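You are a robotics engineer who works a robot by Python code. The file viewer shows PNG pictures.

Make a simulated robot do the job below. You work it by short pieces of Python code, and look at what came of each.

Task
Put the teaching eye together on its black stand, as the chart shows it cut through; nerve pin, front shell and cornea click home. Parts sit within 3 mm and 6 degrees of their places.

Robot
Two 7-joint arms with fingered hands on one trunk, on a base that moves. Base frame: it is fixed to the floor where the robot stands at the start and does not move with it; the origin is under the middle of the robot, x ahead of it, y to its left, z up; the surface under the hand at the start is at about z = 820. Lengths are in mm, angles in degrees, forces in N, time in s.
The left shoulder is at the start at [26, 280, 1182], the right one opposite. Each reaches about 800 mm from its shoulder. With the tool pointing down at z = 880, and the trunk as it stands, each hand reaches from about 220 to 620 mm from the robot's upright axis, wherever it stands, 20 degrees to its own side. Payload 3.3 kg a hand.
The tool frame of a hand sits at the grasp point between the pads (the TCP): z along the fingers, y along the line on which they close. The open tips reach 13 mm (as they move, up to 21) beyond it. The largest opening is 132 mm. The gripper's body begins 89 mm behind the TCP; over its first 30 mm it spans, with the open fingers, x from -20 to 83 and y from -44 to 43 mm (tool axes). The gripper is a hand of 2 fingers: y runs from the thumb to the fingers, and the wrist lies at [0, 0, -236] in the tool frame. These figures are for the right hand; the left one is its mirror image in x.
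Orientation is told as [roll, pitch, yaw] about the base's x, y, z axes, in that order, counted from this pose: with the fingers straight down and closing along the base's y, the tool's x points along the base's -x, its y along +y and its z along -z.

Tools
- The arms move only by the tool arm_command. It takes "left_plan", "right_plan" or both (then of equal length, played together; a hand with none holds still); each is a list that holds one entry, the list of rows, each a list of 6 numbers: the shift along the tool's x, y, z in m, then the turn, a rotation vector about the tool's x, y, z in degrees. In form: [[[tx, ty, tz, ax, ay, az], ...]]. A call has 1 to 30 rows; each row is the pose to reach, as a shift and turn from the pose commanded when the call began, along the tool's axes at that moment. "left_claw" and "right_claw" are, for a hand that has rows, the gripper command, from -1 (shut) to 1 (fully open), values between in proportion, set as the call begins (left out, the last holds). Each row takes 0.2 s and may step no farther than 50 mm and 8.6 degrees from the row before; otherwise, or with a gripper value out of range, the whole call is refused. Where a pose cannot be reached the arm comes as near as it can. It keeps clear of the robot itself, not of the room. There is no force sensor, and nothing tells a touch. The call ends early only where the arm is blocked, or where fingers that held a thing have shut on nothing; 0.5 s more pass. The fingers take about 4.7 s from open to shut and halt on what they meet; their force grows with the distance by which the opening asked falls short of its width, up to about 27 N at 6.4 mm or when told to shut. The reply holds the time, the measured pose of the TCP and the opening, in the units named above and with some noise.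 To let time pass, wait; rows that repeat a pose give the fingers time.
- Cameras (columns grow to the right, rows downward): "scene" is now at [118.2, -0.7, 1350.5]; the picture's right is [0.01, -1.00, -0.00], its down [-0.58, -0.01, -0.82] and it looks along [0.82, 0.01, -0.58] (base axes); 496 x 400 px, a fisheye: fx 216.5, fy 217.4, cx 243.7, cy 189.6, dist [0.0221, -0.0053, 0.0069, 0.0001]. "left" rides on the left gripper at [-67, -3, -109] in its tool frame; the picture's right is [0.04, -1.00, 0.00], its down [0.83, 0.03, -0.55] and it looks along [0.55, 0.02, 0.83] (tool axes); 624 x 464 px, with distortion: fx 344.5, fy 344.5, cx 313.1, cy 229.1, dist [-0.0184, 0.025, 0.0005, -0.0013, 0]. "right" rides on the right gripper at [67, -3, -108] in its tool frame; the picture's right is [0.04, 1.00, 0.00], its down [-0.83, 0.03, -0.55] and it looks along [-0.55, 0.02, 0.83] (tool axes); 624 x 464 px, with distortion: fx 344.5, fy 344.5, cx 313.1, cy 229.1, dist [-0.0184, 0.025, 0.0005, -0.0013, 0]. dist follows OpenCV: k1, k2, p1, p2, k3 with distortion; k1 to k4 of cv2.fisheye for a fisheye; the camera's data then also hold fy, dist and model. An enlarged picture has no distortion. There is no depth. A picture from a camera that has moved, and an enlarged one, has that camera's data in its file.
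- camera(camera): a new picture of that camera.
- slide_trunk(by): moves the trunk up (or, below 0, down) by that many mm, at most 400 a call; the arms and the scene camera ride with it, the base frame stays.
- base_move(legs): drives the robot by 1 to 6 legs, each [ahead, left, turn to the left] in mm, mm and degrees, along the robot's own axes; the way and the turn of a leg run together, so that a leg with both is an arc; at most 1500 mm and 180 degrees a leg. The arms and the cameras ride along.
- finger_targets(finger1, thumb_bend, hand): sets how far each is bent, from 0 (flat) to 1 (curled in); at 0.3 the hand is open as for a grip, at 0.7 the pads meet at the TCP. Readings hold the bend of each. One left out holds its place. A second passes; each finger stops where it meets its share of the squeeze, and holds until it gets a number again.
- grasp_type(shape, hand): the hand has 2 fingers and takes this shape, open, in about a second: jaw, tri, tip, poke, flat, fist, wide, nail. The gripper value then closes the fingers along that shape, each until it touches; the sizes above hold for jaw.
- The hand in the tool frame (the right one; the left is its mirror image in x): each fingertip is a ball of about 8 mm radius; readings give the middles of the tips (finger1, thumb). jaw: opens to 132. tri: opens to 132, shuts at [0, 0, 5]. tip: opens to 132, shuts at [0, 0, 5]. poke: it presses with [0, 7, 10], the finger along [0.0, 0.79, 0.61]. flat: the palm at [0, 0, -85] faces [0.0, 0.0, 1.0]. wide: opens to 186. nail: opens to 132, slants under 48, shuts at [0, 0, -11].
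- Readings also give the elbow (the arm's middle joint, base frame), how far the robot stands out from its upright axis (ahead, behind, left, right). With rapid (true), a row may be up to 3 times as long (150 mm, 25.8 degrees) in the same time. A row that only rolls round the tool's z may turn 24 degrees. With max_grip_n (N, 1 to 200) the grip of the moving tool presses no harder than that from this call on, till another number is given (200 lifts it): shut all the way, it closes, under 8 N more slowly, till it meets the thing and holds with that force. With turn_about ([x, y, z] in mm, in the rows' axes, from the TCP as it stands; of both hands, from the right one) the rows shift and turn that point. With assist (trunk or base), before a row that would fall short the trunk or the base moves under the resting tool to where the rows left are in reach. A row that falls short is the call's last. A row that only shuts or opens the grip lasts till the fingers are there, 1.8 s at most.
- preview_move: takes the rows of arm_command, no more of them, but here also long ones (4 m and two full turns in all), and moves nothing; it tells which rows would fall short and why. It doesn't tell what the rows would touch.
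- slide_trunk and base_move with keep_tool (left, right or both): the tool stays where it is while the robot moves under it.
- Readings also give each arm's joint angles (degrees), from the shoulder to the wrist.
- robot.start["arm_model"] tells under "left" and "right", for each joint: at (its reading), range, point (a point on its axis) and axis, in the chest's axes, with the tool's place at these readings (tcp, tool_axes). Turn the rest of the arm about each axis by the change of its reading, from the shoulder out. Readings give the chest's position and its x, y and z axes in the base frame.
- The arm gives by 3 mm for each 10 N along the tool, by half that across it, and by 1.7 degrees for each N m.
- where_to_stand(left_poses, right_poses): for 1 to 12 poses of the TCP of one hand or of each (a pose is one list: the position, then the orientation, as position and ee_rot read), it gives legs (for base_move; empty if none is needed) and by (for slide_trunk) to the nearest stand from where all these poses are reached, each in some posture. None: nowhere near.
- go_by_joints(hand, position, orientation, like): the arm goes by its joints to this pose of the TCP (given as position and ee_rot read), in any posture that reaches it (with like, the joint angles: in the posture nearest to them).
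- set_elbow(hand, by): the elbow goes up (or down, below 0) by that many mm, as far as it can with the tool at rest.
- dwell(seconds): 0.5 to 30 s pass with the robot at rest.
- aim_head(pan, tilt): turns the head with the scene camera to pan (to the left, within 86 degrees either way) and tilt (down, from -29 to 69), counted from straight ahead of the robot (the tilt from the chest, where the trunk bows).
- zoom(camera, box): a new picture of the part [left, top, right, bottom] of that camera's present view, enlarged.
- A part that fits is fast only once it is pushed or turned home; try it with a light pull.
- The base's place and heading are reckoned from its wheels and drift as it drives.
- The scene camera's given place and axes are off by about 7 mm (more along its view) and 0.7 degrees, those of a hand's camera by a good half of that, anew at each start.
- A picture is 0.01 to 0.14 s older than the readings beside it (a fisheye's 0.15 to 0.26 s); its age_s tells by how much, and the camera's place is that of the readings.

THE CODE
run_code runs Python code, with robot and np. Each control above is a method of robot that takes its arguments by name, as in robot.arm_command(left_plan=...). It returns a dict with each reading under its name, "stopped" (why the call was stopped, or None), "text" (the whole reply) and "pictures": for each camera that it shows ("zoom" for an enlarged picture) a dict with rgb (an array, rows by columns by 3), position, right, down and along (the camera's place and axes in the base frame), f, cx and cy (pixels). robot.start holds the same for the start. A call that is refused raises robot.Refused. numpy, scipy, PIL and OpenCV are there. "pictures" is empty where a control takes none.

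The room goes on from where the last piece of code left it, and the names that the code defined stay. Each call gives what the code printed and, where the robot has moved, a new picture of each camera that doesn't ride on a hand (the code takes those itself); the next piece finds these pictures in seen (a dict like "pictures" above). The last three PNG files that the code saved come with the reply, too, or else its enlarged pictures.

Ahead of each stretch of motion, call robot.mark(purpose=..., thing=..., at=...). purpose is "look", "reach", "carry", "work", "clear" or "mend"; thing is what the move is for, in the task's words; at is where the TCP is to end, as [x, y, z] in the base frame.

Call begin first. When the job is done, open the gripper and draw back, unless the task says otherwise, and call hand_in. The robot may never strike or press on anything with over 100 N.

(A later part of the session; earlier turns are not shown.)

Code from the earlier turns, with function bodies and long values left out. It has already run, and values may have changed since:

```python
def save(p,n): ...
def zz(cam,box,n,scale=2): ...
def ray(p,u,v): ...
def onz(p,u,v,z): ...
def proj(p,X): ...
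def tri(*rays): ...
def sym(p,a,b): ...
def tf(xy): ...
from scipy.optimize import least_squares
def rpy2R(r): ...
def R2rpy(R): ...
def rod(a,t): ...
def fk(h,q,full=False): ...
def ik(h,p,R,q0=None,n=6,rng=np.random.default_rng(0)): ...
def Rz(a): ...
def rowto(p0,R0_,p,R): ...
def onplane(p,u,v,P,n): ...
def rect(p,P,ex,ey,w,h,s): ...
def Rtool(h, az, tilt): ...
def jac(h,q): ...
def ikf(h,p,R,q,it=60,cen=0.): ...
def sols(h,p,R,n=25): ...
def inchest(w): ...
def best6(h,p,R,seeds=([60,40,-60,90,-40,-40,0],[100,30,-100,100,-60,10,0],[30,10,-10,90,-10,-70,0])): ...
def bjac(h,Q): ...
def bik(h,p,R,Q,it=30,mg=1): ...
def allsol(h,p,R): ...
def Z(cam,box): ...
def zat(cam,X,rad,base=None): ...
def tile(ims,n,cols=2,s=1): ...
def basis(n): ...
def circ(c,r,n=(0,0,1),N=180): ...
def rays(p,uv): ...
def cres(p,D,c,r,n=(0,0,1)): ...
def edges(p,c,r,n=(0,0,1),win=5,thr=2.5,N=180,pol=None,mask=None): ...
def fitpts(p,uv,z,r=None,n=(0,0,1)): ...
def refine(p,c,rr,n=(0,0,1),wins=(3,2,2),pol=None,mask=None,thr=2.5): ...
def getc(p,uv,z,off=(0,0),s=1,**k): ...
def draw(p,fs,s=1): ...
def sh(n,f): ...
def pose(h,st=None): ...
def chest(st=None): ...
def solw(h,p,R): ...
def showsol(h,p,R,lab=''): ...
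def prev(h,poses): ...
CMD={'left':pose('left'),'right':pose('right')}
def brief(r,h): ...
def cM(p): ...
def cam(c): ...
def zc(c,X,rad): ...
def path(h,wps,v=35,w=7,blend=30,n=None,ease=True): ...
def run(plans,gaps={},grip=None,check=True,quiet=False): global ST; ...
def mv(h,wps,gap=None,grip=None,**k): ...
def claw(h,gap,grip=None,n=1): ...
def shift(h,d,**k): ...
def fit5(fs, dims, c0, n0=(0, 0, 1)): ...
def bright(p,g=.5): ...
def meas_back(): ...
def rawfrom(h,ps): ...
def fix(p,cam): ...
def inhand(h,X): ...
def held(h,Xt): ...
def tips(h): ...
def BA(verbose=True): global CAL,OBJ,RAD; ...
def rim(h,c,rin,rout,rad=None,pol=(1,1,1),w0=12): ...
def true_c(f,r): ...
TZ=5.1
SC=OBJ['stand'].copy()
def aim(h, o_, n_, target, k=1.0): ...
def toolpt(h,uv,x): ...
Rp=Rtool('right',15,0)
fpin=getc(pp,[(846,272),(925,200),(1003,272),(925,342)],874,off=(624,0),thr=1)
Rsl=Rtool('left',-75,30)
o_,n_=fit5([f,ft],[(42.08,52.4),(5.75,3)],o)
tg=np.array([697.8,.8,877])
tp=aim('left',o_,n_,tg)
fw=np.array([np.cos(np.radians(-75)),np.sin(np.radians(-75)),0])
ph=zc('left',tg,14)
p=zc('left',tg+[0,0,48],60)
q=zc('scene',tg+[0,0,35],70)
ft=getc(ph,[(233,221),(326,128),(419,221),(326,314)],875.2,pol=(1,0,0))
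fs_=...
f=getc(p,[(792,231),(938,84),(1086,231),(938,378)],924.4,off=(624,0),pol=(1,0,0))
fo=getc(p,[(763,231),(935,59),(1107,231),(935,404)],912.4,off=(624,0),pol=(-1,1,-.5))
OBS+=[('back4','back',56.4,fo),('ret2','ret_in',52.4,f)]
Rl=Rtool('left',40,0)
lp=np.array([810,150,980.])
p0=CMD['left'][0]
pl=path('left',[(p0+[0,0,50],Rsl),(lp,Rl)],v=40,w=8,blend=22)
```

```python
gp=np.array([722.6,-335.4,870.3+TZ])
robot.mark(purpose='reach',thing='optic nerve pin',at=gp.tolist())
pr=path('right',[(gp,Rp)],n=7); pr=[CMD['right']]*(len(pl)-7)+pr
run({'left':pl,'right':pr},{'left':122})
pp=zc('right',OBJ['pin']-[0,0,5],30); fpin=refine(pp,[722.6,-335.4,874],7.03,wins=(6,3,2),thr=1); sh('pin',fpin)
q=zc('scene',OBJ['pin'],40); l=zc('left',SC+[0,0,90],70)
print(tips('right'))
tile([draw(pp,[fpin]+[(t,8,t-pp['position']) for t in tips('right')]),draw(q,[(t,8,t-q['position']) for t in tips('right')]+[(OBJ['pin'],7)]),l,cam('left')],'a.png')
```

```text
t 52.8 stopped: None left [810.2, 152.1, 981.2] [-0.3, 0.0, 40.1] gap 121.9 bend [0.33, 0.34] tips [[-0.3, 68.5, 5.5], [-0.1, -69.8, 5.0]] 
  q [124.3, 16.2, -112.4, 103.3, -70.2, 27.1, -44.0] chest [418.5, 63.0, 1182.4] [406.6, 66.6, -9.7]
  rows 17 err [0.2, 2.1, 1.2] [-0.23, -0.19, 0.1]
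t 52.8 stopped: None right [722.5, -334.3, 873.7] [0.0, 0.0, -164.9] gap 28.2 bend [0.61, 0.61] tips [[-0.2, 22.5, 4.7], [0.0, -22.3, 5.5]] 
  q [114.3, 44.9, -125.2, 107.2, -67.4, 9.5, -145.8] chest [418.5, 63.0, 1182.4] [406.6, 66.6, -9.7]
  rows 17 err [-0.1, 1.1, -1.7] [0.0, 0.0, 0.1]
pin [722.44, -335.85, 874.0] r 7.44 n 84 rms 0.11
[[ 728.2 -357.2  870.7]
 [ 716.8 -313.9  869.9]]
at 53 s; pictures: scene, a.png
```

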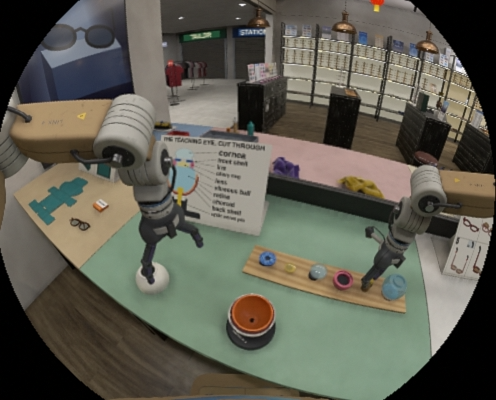

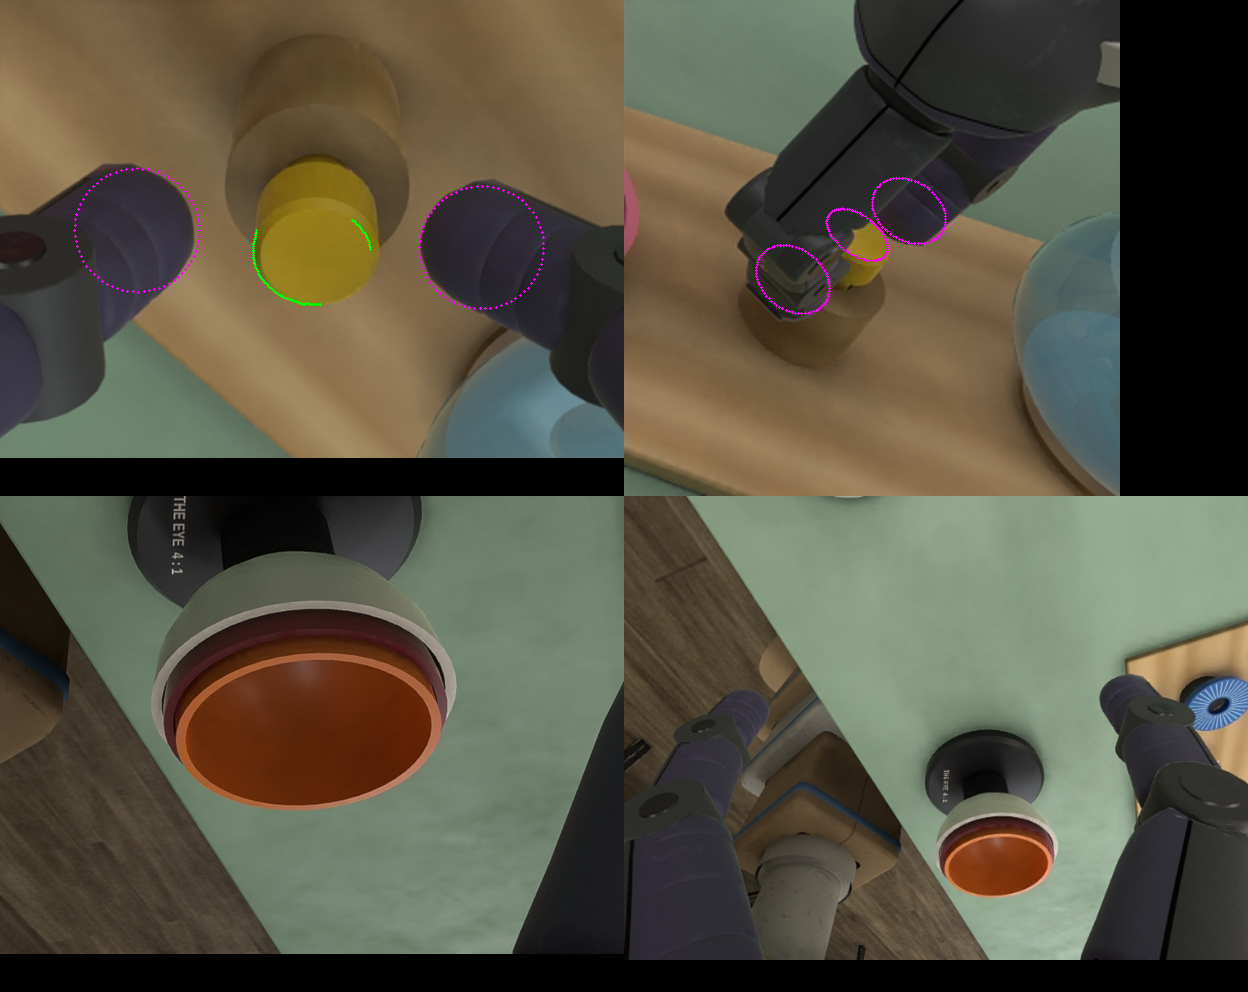

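```python
fpin=getc(pp,[(261,254),(317,207),(372,254),(317,301)],874,thr=.6,wins=(2,2)); sh('pin',fpin)
fl=getc(l,[(185,742),(305,659),(432,720),(305,805),(225,682),(395,780)],924.4,off=(0,496),pol=(1,1,1)); sh('left ret_in',fl); OBS.append(('ret2','ret_in',52.4,fl))
run({'right':[(CMD['right'][0]+1.0*Rp[:,1],Rp)]*5},{'right':0},grip=12)
pp=zc('right',OBJ['pin']-[0,0,5],30); fpin=refine(pp,fpin['c'],7.03,wins=(4,2,2),thr=.6); sh('pin',fpin)
print(tips('right'))
tile([draw(pp,[fpin]+[(t,8,t-pp['position']) for t in tips('right')]),cam('right')],'a.png',s=1.3)
```

```text
pin [722.17, -336.52, 874.0] r 7.15 n 150 rms 0.06
left ret_in [700.39, 5.1, 924.4] r 37.77 n 173 rms 0.21
t 54.8 stopped: None right [722.6, -337.1, 874.7] [0.0, 0.0, -164.9] gap 11.9 bend [0.66, 0.67] tips [[-0.4, 14.9, 4.6], [0.0, -12.5, 3.7]] 
  q [114.4, 45.0, -125.2, 107.1, -67.5, 9.6, -146.0] chest [418.5, 63.0, 1182.4] [406.6, 66.6, -9.7]
  rows 5 err [-0.26, -0.73, -0.7] [0.0, 0.0, 0.1]
pin [722.3, -337.02, 874.0] r 6.98 n 53 rms 0.10
[[ 726.3 -350.9  870.8]
 [ 719.6 -324.3  871.7]]
at 55 s; pictures: scene, a.png
```

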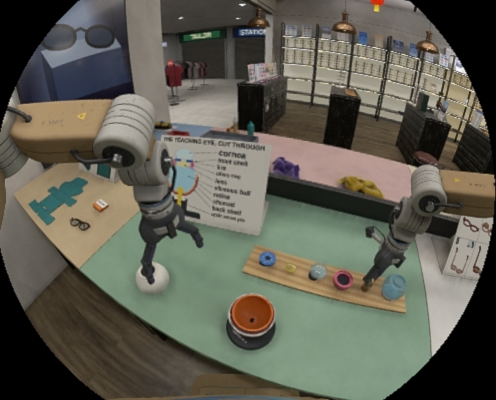

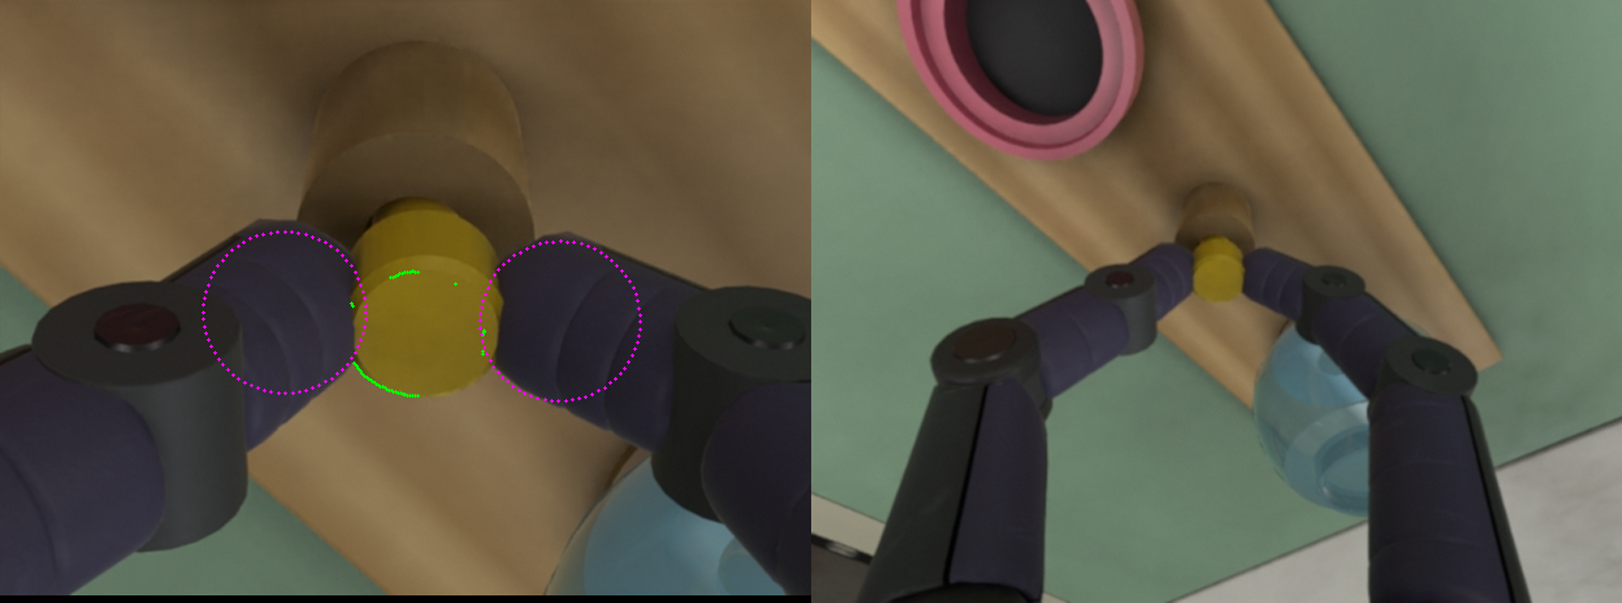

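```python
HP=inhand('right',[722.4,-337.2,828]); Rq=Rtool('right',-5,0); p0=CMD['right'][0]
t=np.array([697.3,2.2,883.5])-Rq@HP
robot.mark(purpose='carry',thing='optic nerve pin',at=(t-[0,0,18]).tolist())
lift=[(p0+[0,0,d],Rp) for d in (6,18,36)]; CMD_=CMD['right']; CMD['right']=lift[-1]
ps=path('right',[(p0+[0,0,105],Rp),(t+[0,0,68],Rq),(t,Rq)],v=38,blend=[50,24]); CMD['right']=CMD_
run({'right':lift+ps})
o=held('right',HP); print(o)
pp=zc('right',o+[0,0,14],30); q=zc('scene',o+[0,0,14],36); l=zc('left',o+[0,0,40],55)
tile([pp,q,l],'a.png',s=1.3)
```

```text
t 59.2 stopped: None right [699.0, 4.6, 931.1] [0.0, 0.1, 175.1] gap 12.0 bend [0.66, 0.67] tips [[-0.4, 14.9, 4.6], [0.0, -12.5, 3.7]] 
  q [117.4, -8.6, -104.6, 102.0, -66.5, 20.7, -73.5] chest [418.4, 65.6, 1182.7] [406.6, 66.7, -9.7]
  rows 17 err [0.98, 1.77, 0.2] [-0.01, -0.1, 0.1]
[697.3   2.2 883.5]
at 59 s; pictures: scene, a.png
```

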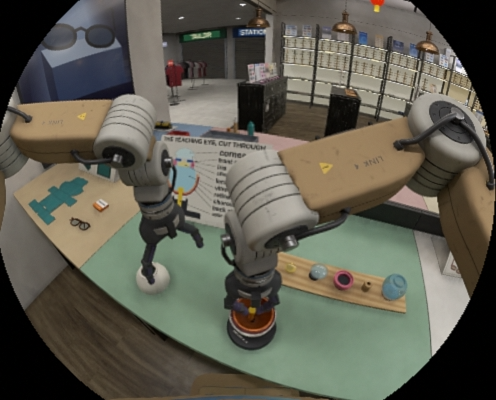

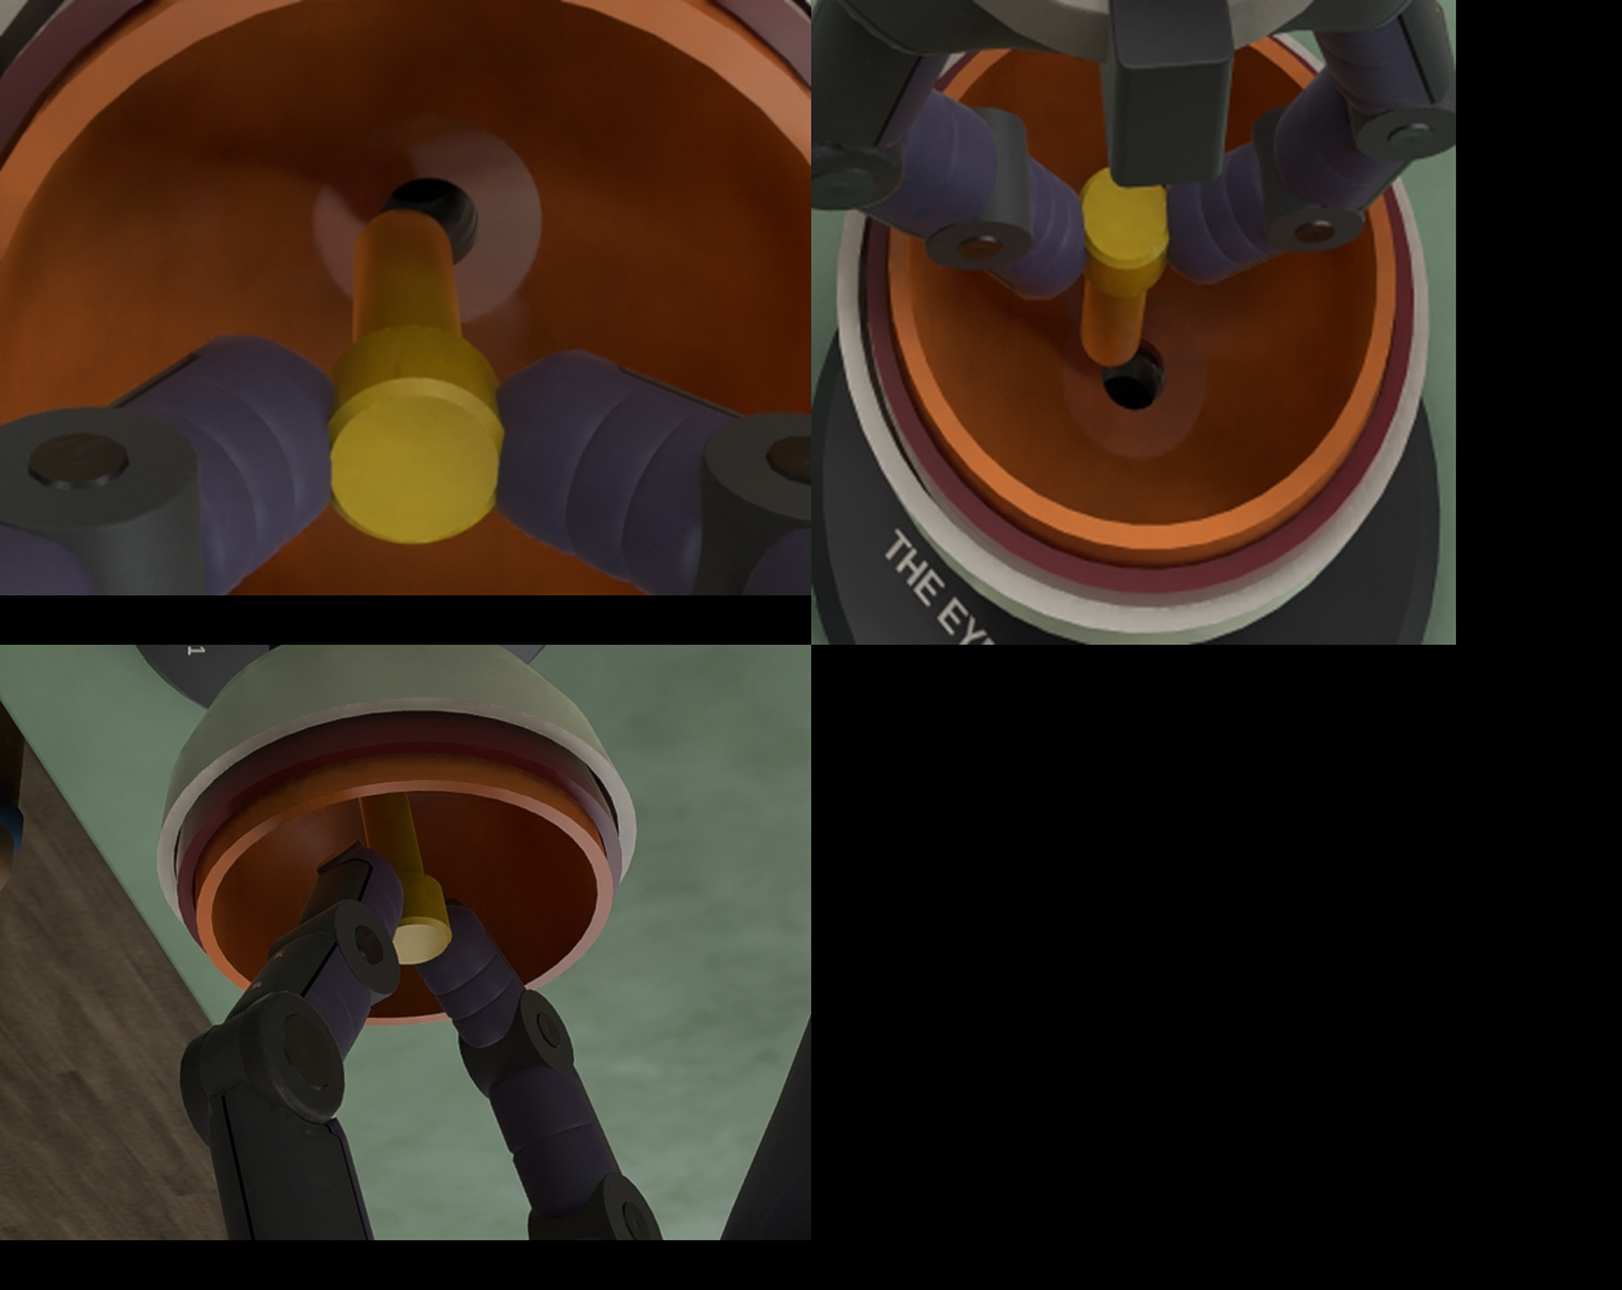

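```python
pz=zc('right',o+[0,0,-2],13); qz=zc('scene',o+[0,0,16],20)
ffh=getc(pp,[(313,220),(542,215),(470,130),(500,295),(335,280)],875.2,s=1.3,thr=1.5,mask=lambda E:~((E[:,0]>265)&(E[:,0]<360)&(E[:,1]>170))); sh('flat hand',ffh)
frq=getc(q,[(1125/1.3-624,522/1.3),(1378/1.3-624,300/1.3),(920/1.3-624,350/1.3),(1300/1.3-624,465/1.3),(1000/1.3-624,465/1.3)],924.4,pol=(1,1,1),mask=lambda E:E[:,1]>215); sh('rim scene',frq)
frl=getc(l,[(212/1.3,912/1.3-496),(420/1.3,791/1.3-496),(598/1.3,895/1.3-496),(540/1.3,978/1.3-496),(270/1.3,825/1.3-496)],924.4,pol=(1,1,1),mask=lambda E:E[:,1]<250); sh('rim left',frl)
ftop=getc(pp,[(335,468),(415,394),(494,468),(415,541)],929.5,s=1.3,thr=.6,wins=(2,2)); sh('top hand',ftop)
ftq=getc(q,[(1087/1.3-624,215/1.3),(1124/1.3-624,259/1.3),(1162/1.3-624,215/1.3),(1100/1.3-624,180/1.3)],929.5,thr=.6,wins=(2,2)); sh('top scene',ftq)
tile([pz,qz],'a.png',s=1.5); tile([draw(pp,[ffh,ftop]),draw(q,[frq,ftq])],'b.png',s=1.3)
```

```text
flat hand [697.02, 0.56, 875.2] r 12.39 n 40 rms 0.13
rim scene [696.56, 1.53, 924.4] r 38.87 n 82 rms 0.05
rim left [699.89, 2.91, 924.4] r 38.11 n 110 rms 0.14
top hand [696.53, 1.25, 929.5] r 6.82 n 85 rms 0.09
top scene [700.12, 3.77, 929.5] r 7.01 n 117 rms 0.08
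at 59 s; pictures: a.png, b.png
```

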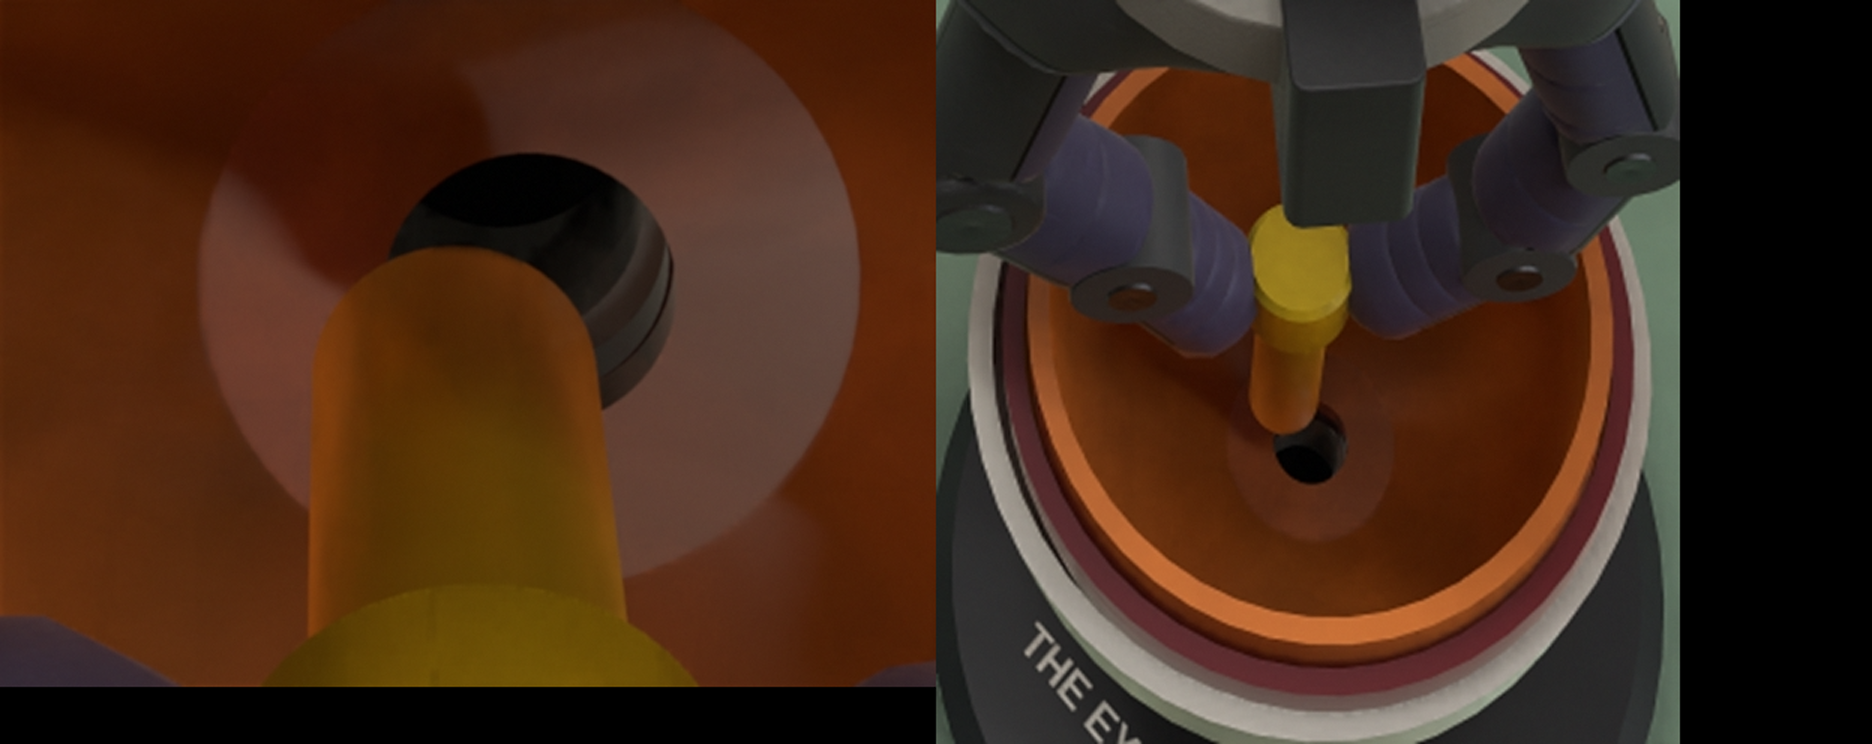

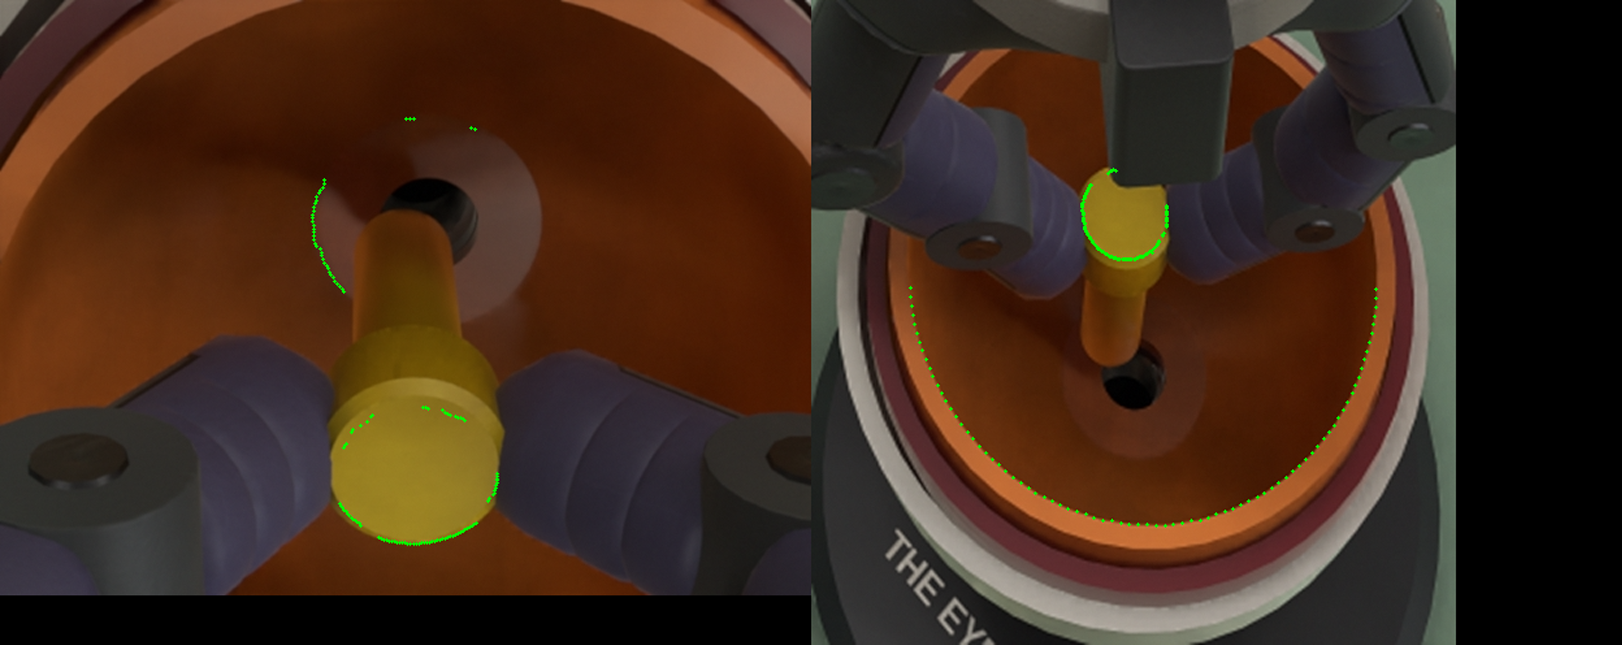

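```python
def arc(p,uv,z,off=(0,0),s=1,r=None,w=2,thr=.8,pol=None):
    uv=np.array(uv,float)/s-off; D=rays(p,uv); c,rr,_=fitpts(p,uv,z)
    def fit(D,c,rr):
        s_=least_squares(lambda x:np.r_[cres(p,D,np.r_[x[:2],z],x[2]),0 if r is None else 5*(x[2]-r)],[c[0],c[1],r or rr],loss='soft_l1',f_scale=.1); return np.r_[s_.x[:2],z],s_.x[2],s_.fun[:-1]
    c,rr,_=fit(D,c,rr); cu=proj(p,c)[0]; an=np.unwrap(np.arctan2(*(uv-cu).T[::-1])); lo,hi=an.min(),an.max()
    mask=lambda E:((np.arctan2(*(E-cu).T[::-1])-lo)%(2*np.pi))<=hi-lo
    for k in range(2):
        E=edges(p,c,rr,win=w,thr=thr,mask=mask,pol=pol); c,rr,fun=fit(rays(p,E),c,rr)
    return dict(c=c,r=rr,E=E,rms=np.sqrt((fun**2).mean()),p=p)
hh_=arc(pz,[(390,258),(420,195),(531,152),(630,190),(674,281),(655,355),(608,405)],875.2,s=1.5); sh('hole hand',hh_)
hq_=arc(qz,[(1273,445),(1280,468),(1312,485),(1340,470),(1348,445),(1338,413)],875.2,s=1.5,off=(624,0),r=5.75); sh('hole scene',hq_)
th_=arc(pz,[(316,350),(340,298),(400,256),(455,247),(520,261),(575,305),(596,362)],885,s=1.5,r=5,w=3); sh('tip hand',th_)
tq_=arc(qz,[(1251,398),(1262,424),(1286,434),(1308,423),(1316,400)],885,s=1.5,off=(624,0),r=5); sh('tip scene',tq_)
eh_=arc(pp,[(334,422),(360,394),(415,378),(470,394),(500,432)],928.5,s=1.3,r=8); sh('head hand',eh_)
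eq_=arc(qz,[(1254,290),(1272,314),(1303,324),(1335,311),(1350,287)],928.5,s=1.5,off=(624,0),r=8); sh('head scene',eq_)
def reltri(*pairs):
    # pairs: (fit of the thing, fit of the reference in the same camera); result relative to the reference
    rs=[]
    for f,ref in pairs:
        o=f['p']['position']; d=f['c']-o; rs.append((o-(ref['c'] if isinstance(ref,dict) else ref),d/np.linalg.norm(d)))
    X,e=tri(*rs); print('  rel',X.round(2).tolist(),'miss',np.round(e,2).tolist()); return X
Xt=reltri((th_,hh_),(tq_,hq_)); Xe=reltri((eh_,hh_),(eq_,hq_)); n_=(Xe-Xt); print(np.linalg.norm(n_)); n_/=np.linalg.norm(n_); print(np.degrees(n_[:2]))
tile([draw(pz,[hh_,th_]),draw(qz,[hq_,tq_,eq_]),draw(pp,[eh_])],'a.png',s=1.2)
```

```text
hole hand [696.79, -0.14, 875.2] r 5.72 n 106 rms 0.02
hole scene [696.59, 1.4, 875.2] r 5.68 n 107 rms 0.08
tip hand [697.55, 2.64, 885.0] r 5.23 n 82 rms 0.02
tip scene [699.75, 5.16, 885.0] r 5.22 n 84 rms 0.04
head hand [697.52, 1.25, 928.5] r 8.02 n 65 rms 0.04
head scene [700.06, 3.74, 928.5] r 8.00 n 62 rms 0.04
  rel [2.04, 3.36, 12.5] miss [0.67, 0.67]
  rel [2.35, 1.96, 55.82] miss [0.66, 0.66]
43.33571758586271
[ 0.4 -1.8]
at 59 s; pictures: a.png
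```

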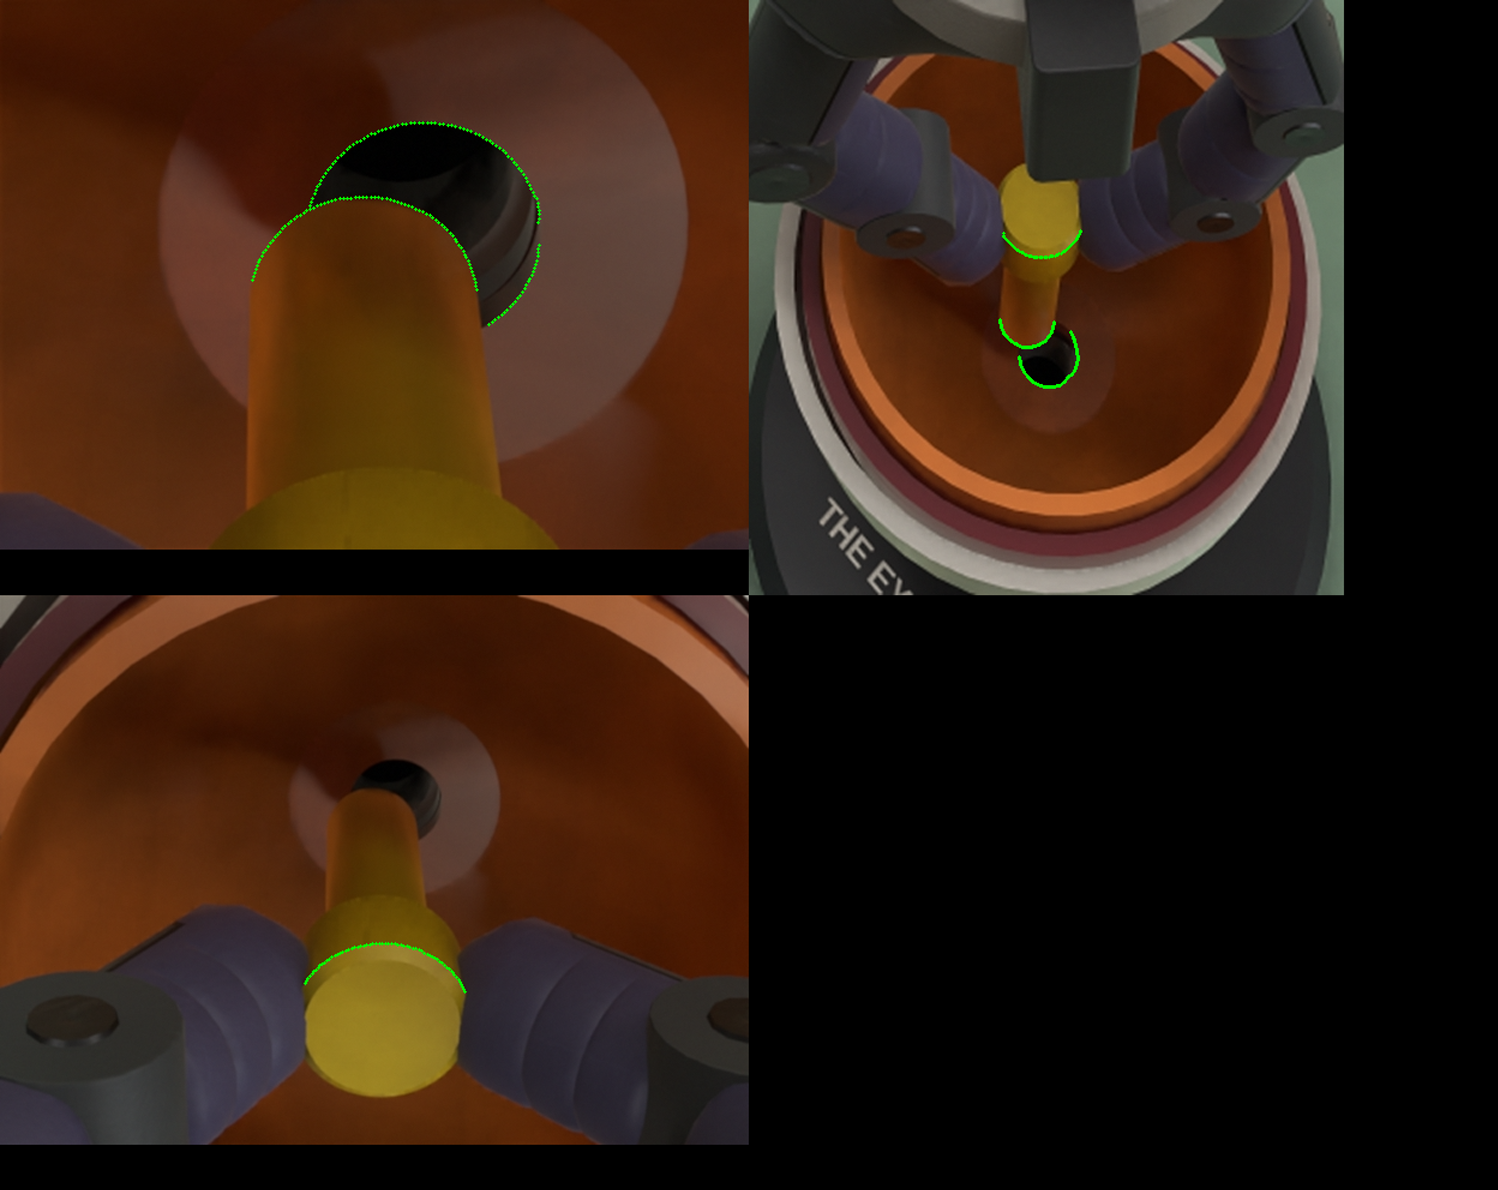

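```python
tip=th_['c'].copy(); n_=eh_['c']-tip; n_/=np.linalg.norm(n_)
HT=inhand('right',tip); HE=inhand('right',eh_['c'])
tp=aim('right',tip,n_,tip+[-.9,-2.4,-6]); mv('right',[tp],n=3)
def rearc(p,c,r,f0,wins=(8,3,2),thr=.8,pol=None,fixr=True,shrink=0):
    cu0=proj(f0['p'],f0['c'])[0]; a=np.sort(np.arctan2(*(f0['E']-cu0).T[::-1])); gaps=np.diff(np.r_[a,a[0]+2*np.pi]); k=gaps.argmax(); lo=a[(k+1)%len(a)]+shrink; span=2*np.pi-gaps[k]-2*shrink
    c=np.array(c,float); rr=r; z=c[2]
    for w in wins:
        cu=proj(p,c)[0]; E=edges(p,c,rr,win=w,thr=thr,pol=pol,mask=lambda E:((np.arctan2(*(E-cu).T[::-1])-lo)%(2*np.pi))<=span); D=rays(p,E)
        s_=least_squares(lambda x:np.r_[cres(p,D,np.r_[x[:2],z],x[2]),(50 if fixr else 0)*(x[2]-r)],[c[0],c[1],rr],loss='soft_l1',f_scale=.05); c=np.r_[s_.x[:2],z]; rr=s_.x[2]
    return dict(c=c,r=rr,E=E,rms=np.sqrt((s_.fun[:-1]**2).mean()),p=p)
o=held('right',HT); pz=zc('right',o+[0,0,-2],15); qz=zc('scene',o+[0,0,16],20)
tile([draw(pz,[(o,5.22),(hh_['c'],5.72),(hh_['c'],12.85)]),draw(qz,[(o,5.22),(hq_['c'],5.72)])],'a.png',s=1.5)
```

```text
t 60.1 stopped: None right [696.6, 1.6, 924.0] [1.8, -0.2, 175.0] gap 12.0 bend [0.66, 0.67] tips [[-0.4, 14.9, 4.6], [0.0, -12.5, 3.7]] 
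  q [117.0, -10.4, -105.6, 100.7, -67.2, 21.3, -73.5] chest [418.4, 65.6, 1182.7] [406.6, 66.6, -9.7]
  rows 3 err [-0.55, -0.29, -0.87] [0.05, 0.31, -0.0]
at 60 s; pictures: scene, a.png
```

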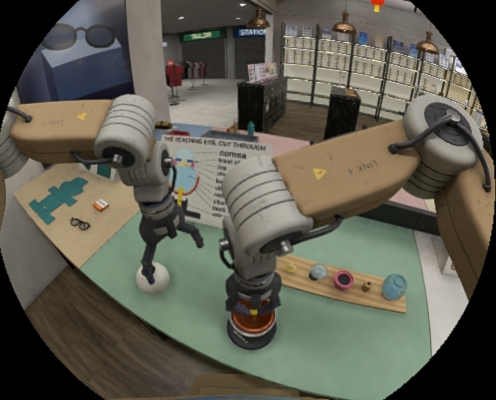

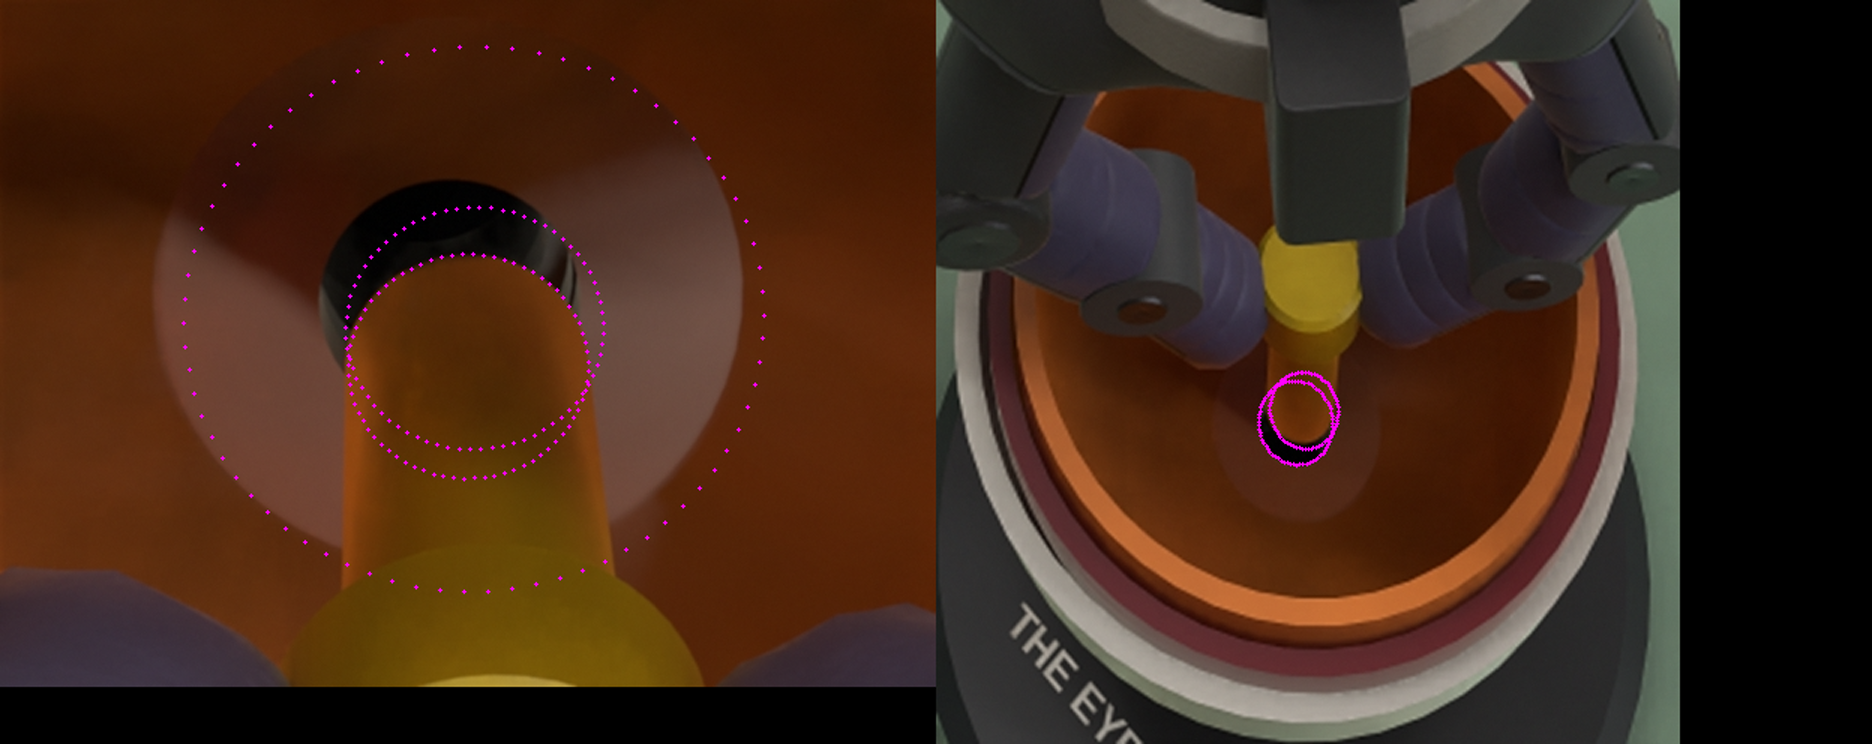

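```python
hh2=arc(pz,[(335,360),(319,300),(360,218),(450,179),(540,217),(577,295)],875.2,s=1.5); sh('hole hand',hh2)
hq2=arc(qz,[(1262,400),(1259,425),(1272,455),(1297,465),(1325,448)],875.2,s=1.5,off=(624,0),r=5.72); sh('hole scene',hq2)
th2=rearc(pz,o,5.22,th_,wins=(3,2)); sh('tip hand',th2)
tq2=arc(qz,[(1270,410),(1280,433),(1304,443),(1326,433),(1335,410)],o[2],s=1.5,off=(624,0),r=5.2); sh('tip scene',tq2)
Xt=reltri((th2,hh2),(tq2,hq2))
tile([draw(pz,[hh2,th2]),draw(qz,[hq2,tq2],3)[600:1058,480:960]],'a.png',s=1.3)
```

```text
hole hand [698.12, 0.92, 875.2] r 5.72 n 99 rms 0.04
hole scene [696.53, 1.36, 875.2] r 5.69 n 82 rms 0.10
tip hand [696.68, 0.3, 879.0] r 5.22 n 80 rms 0.03
tip scene [697.47, 0.75, 879.0] r 5.21 n 81 rms 0.05
  rel [-0.15, -0.46, 6.73] miss [0.16, 0.16]
at 60 s; pictures: a.png
```

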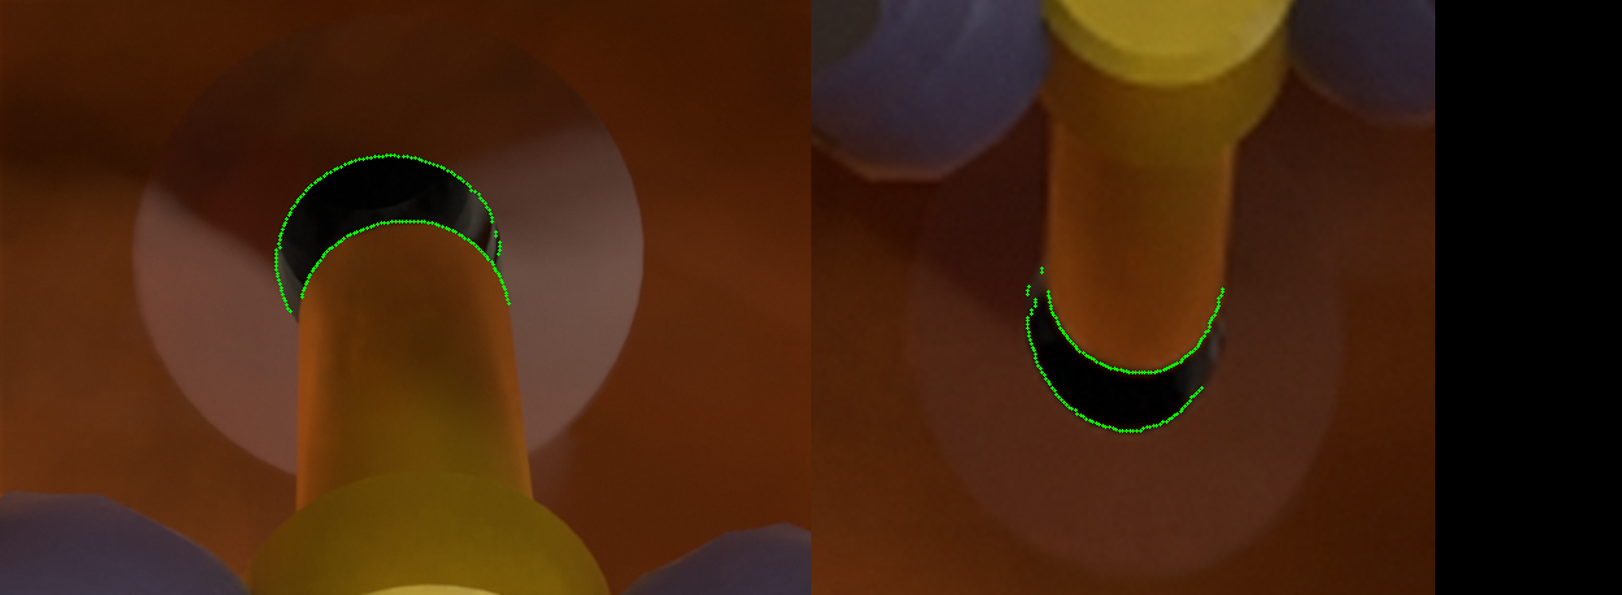

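```python
p0,R_=CMD['right']
run({'right':[(p0+d,R_) for d in np.array([[.3,.55,-2.5],[.3,.55,-5.5],[.3,.55,-8.5],[.8,1.0,-10],[1.15,1.25,-11],[1.15,1.25,-13.5],[1.15,1.25,-16]])]})
o=held('right',HT); pp=zc('right',o+[0,0,25],50); qz=zc('scene',o+[0,0,30],20); l=zc('left',SC+[0,0,100],55)
tile([draw(pp,[(held('right',HE),8),(hh2['c'],12.85)]),draw(qz,[(hq2['c'],12.85)]),l],'a.png',s=1.3)
```

```text
t 61.9 stopped: None right [697.9, 3.2, 909.1] [1.8, -0.2, 175.0] gap 12.0 bend [0.66, 0.67] tips [[-0.4, 14.9, 4.6], [0.0, -12.5, 3.7]] 
  q [115.0, -11.2, -107.2, 100.0, -66.3, 19.3, -73.8] chest [418.4, 65.7, 1182.7] [406.6, 66.7, -9.7]
  rows 7 err [-0.4, 0.06, 0.23] [0.05, 0.31, -0.0]
at 62 s; pictures: scene, a.png
```

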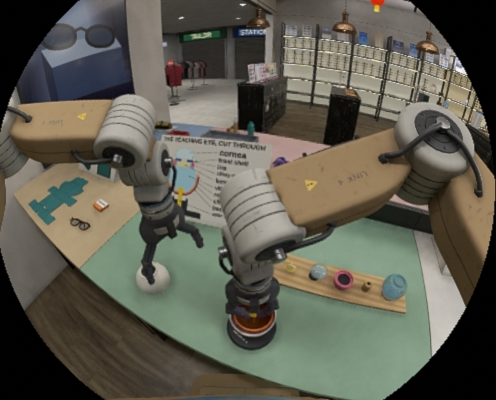

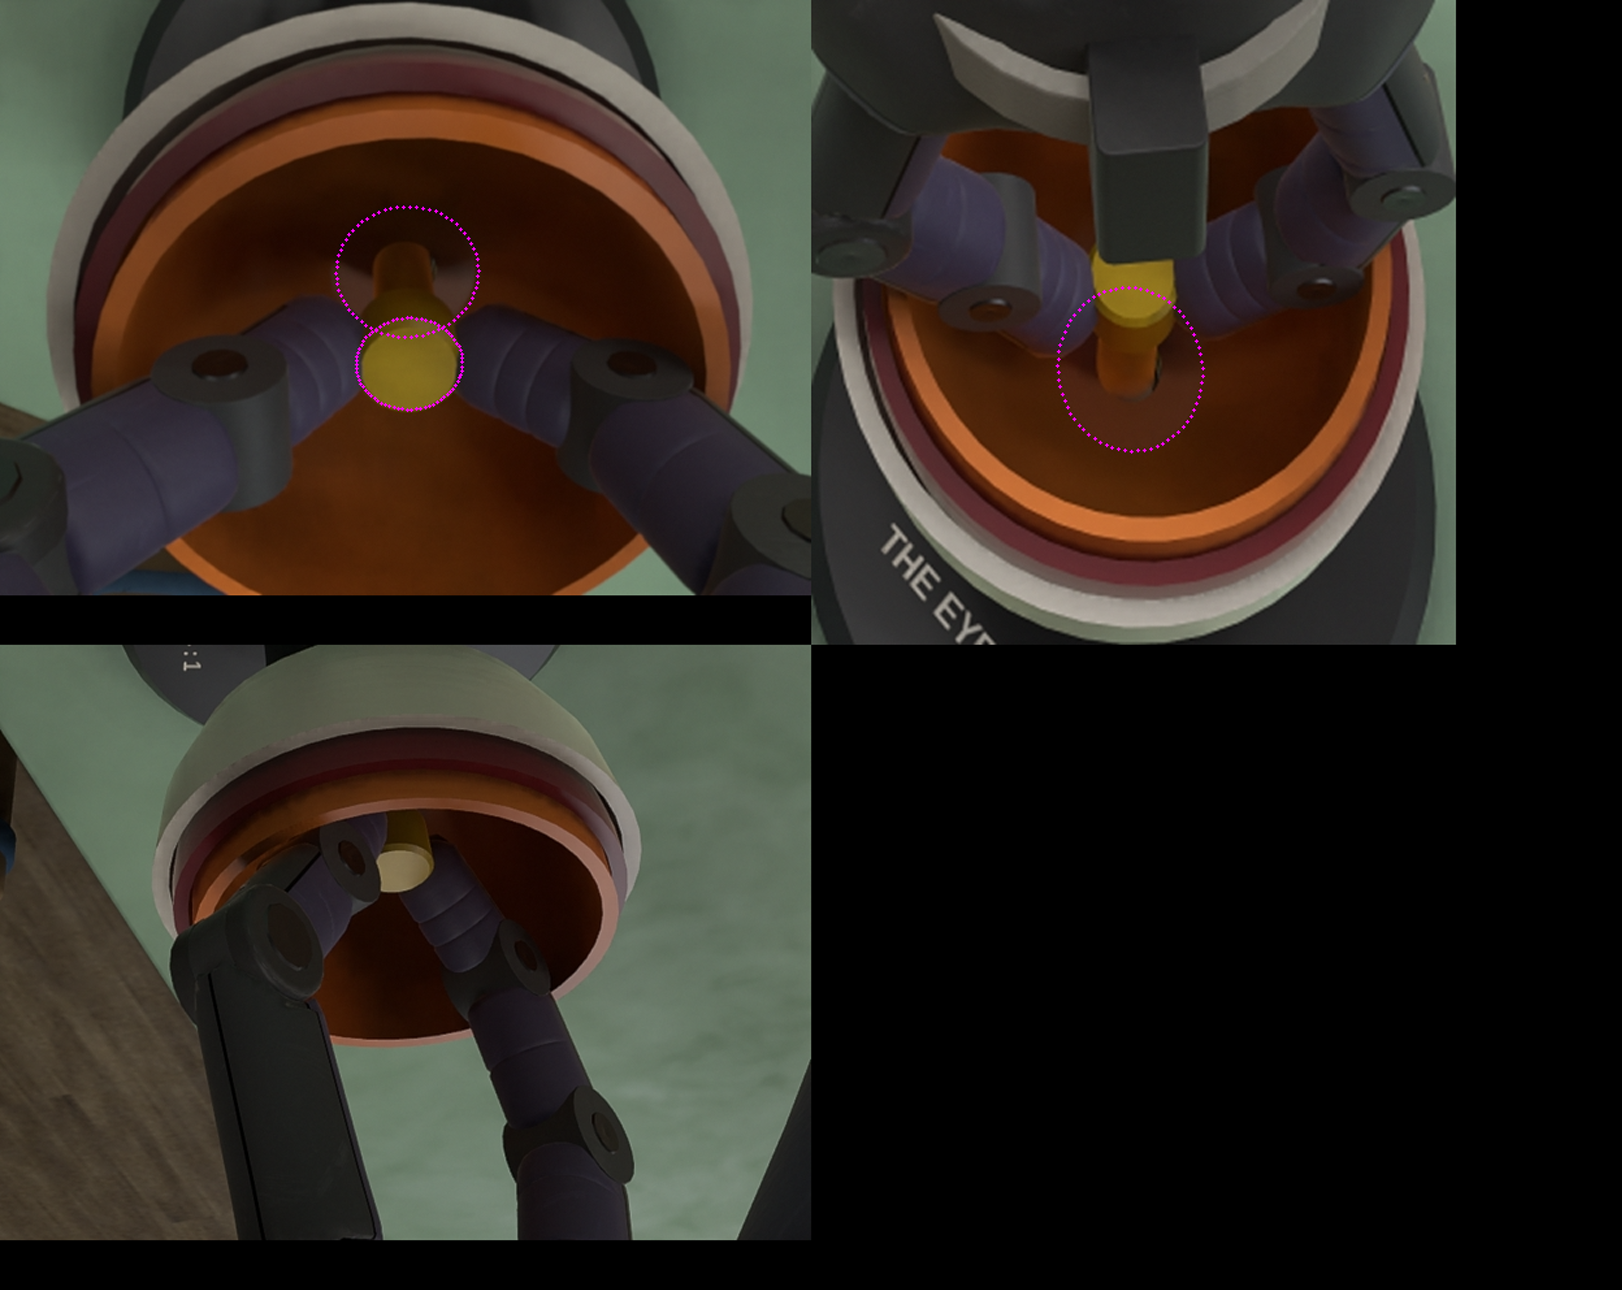

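```python
robot.mark(purpose='clear',thing='optic nerve pin',at=(CMD['right'][0]+[0,0,35]).tolist())
claw('right',20)
pp=zc('right',[698,1.5,885],30); qz=zc('scene',[698,1.5,885],20)
tile([draw(pp,[(hh2['c']+[1,1,10],8)]),draw(qz,[(hq2['c']+[1,1,10],8)])],'a.png',s=1.5)
```

```text
t 63.5 stopped: None right [699.1, 3.2, 910.4] [1.6, -0.2, 174.9] gap 20.4 bend [0.66, 0.65] tips [[-0.4, 16.0, 3.8], [0.0, -14.8, 4.3]] 
  q [115.1, -11.1, -107.1, 100.0, -66.3, 19.3, -73.8] chest [418.3, 65.8, 1182.7] [406.6, 66.6, -9.7]
  rows 1 err [0.8, 0.06, 1.53] [0.25, 0.29, -0.1]
at 63 s; pictures: scene, a.png
```

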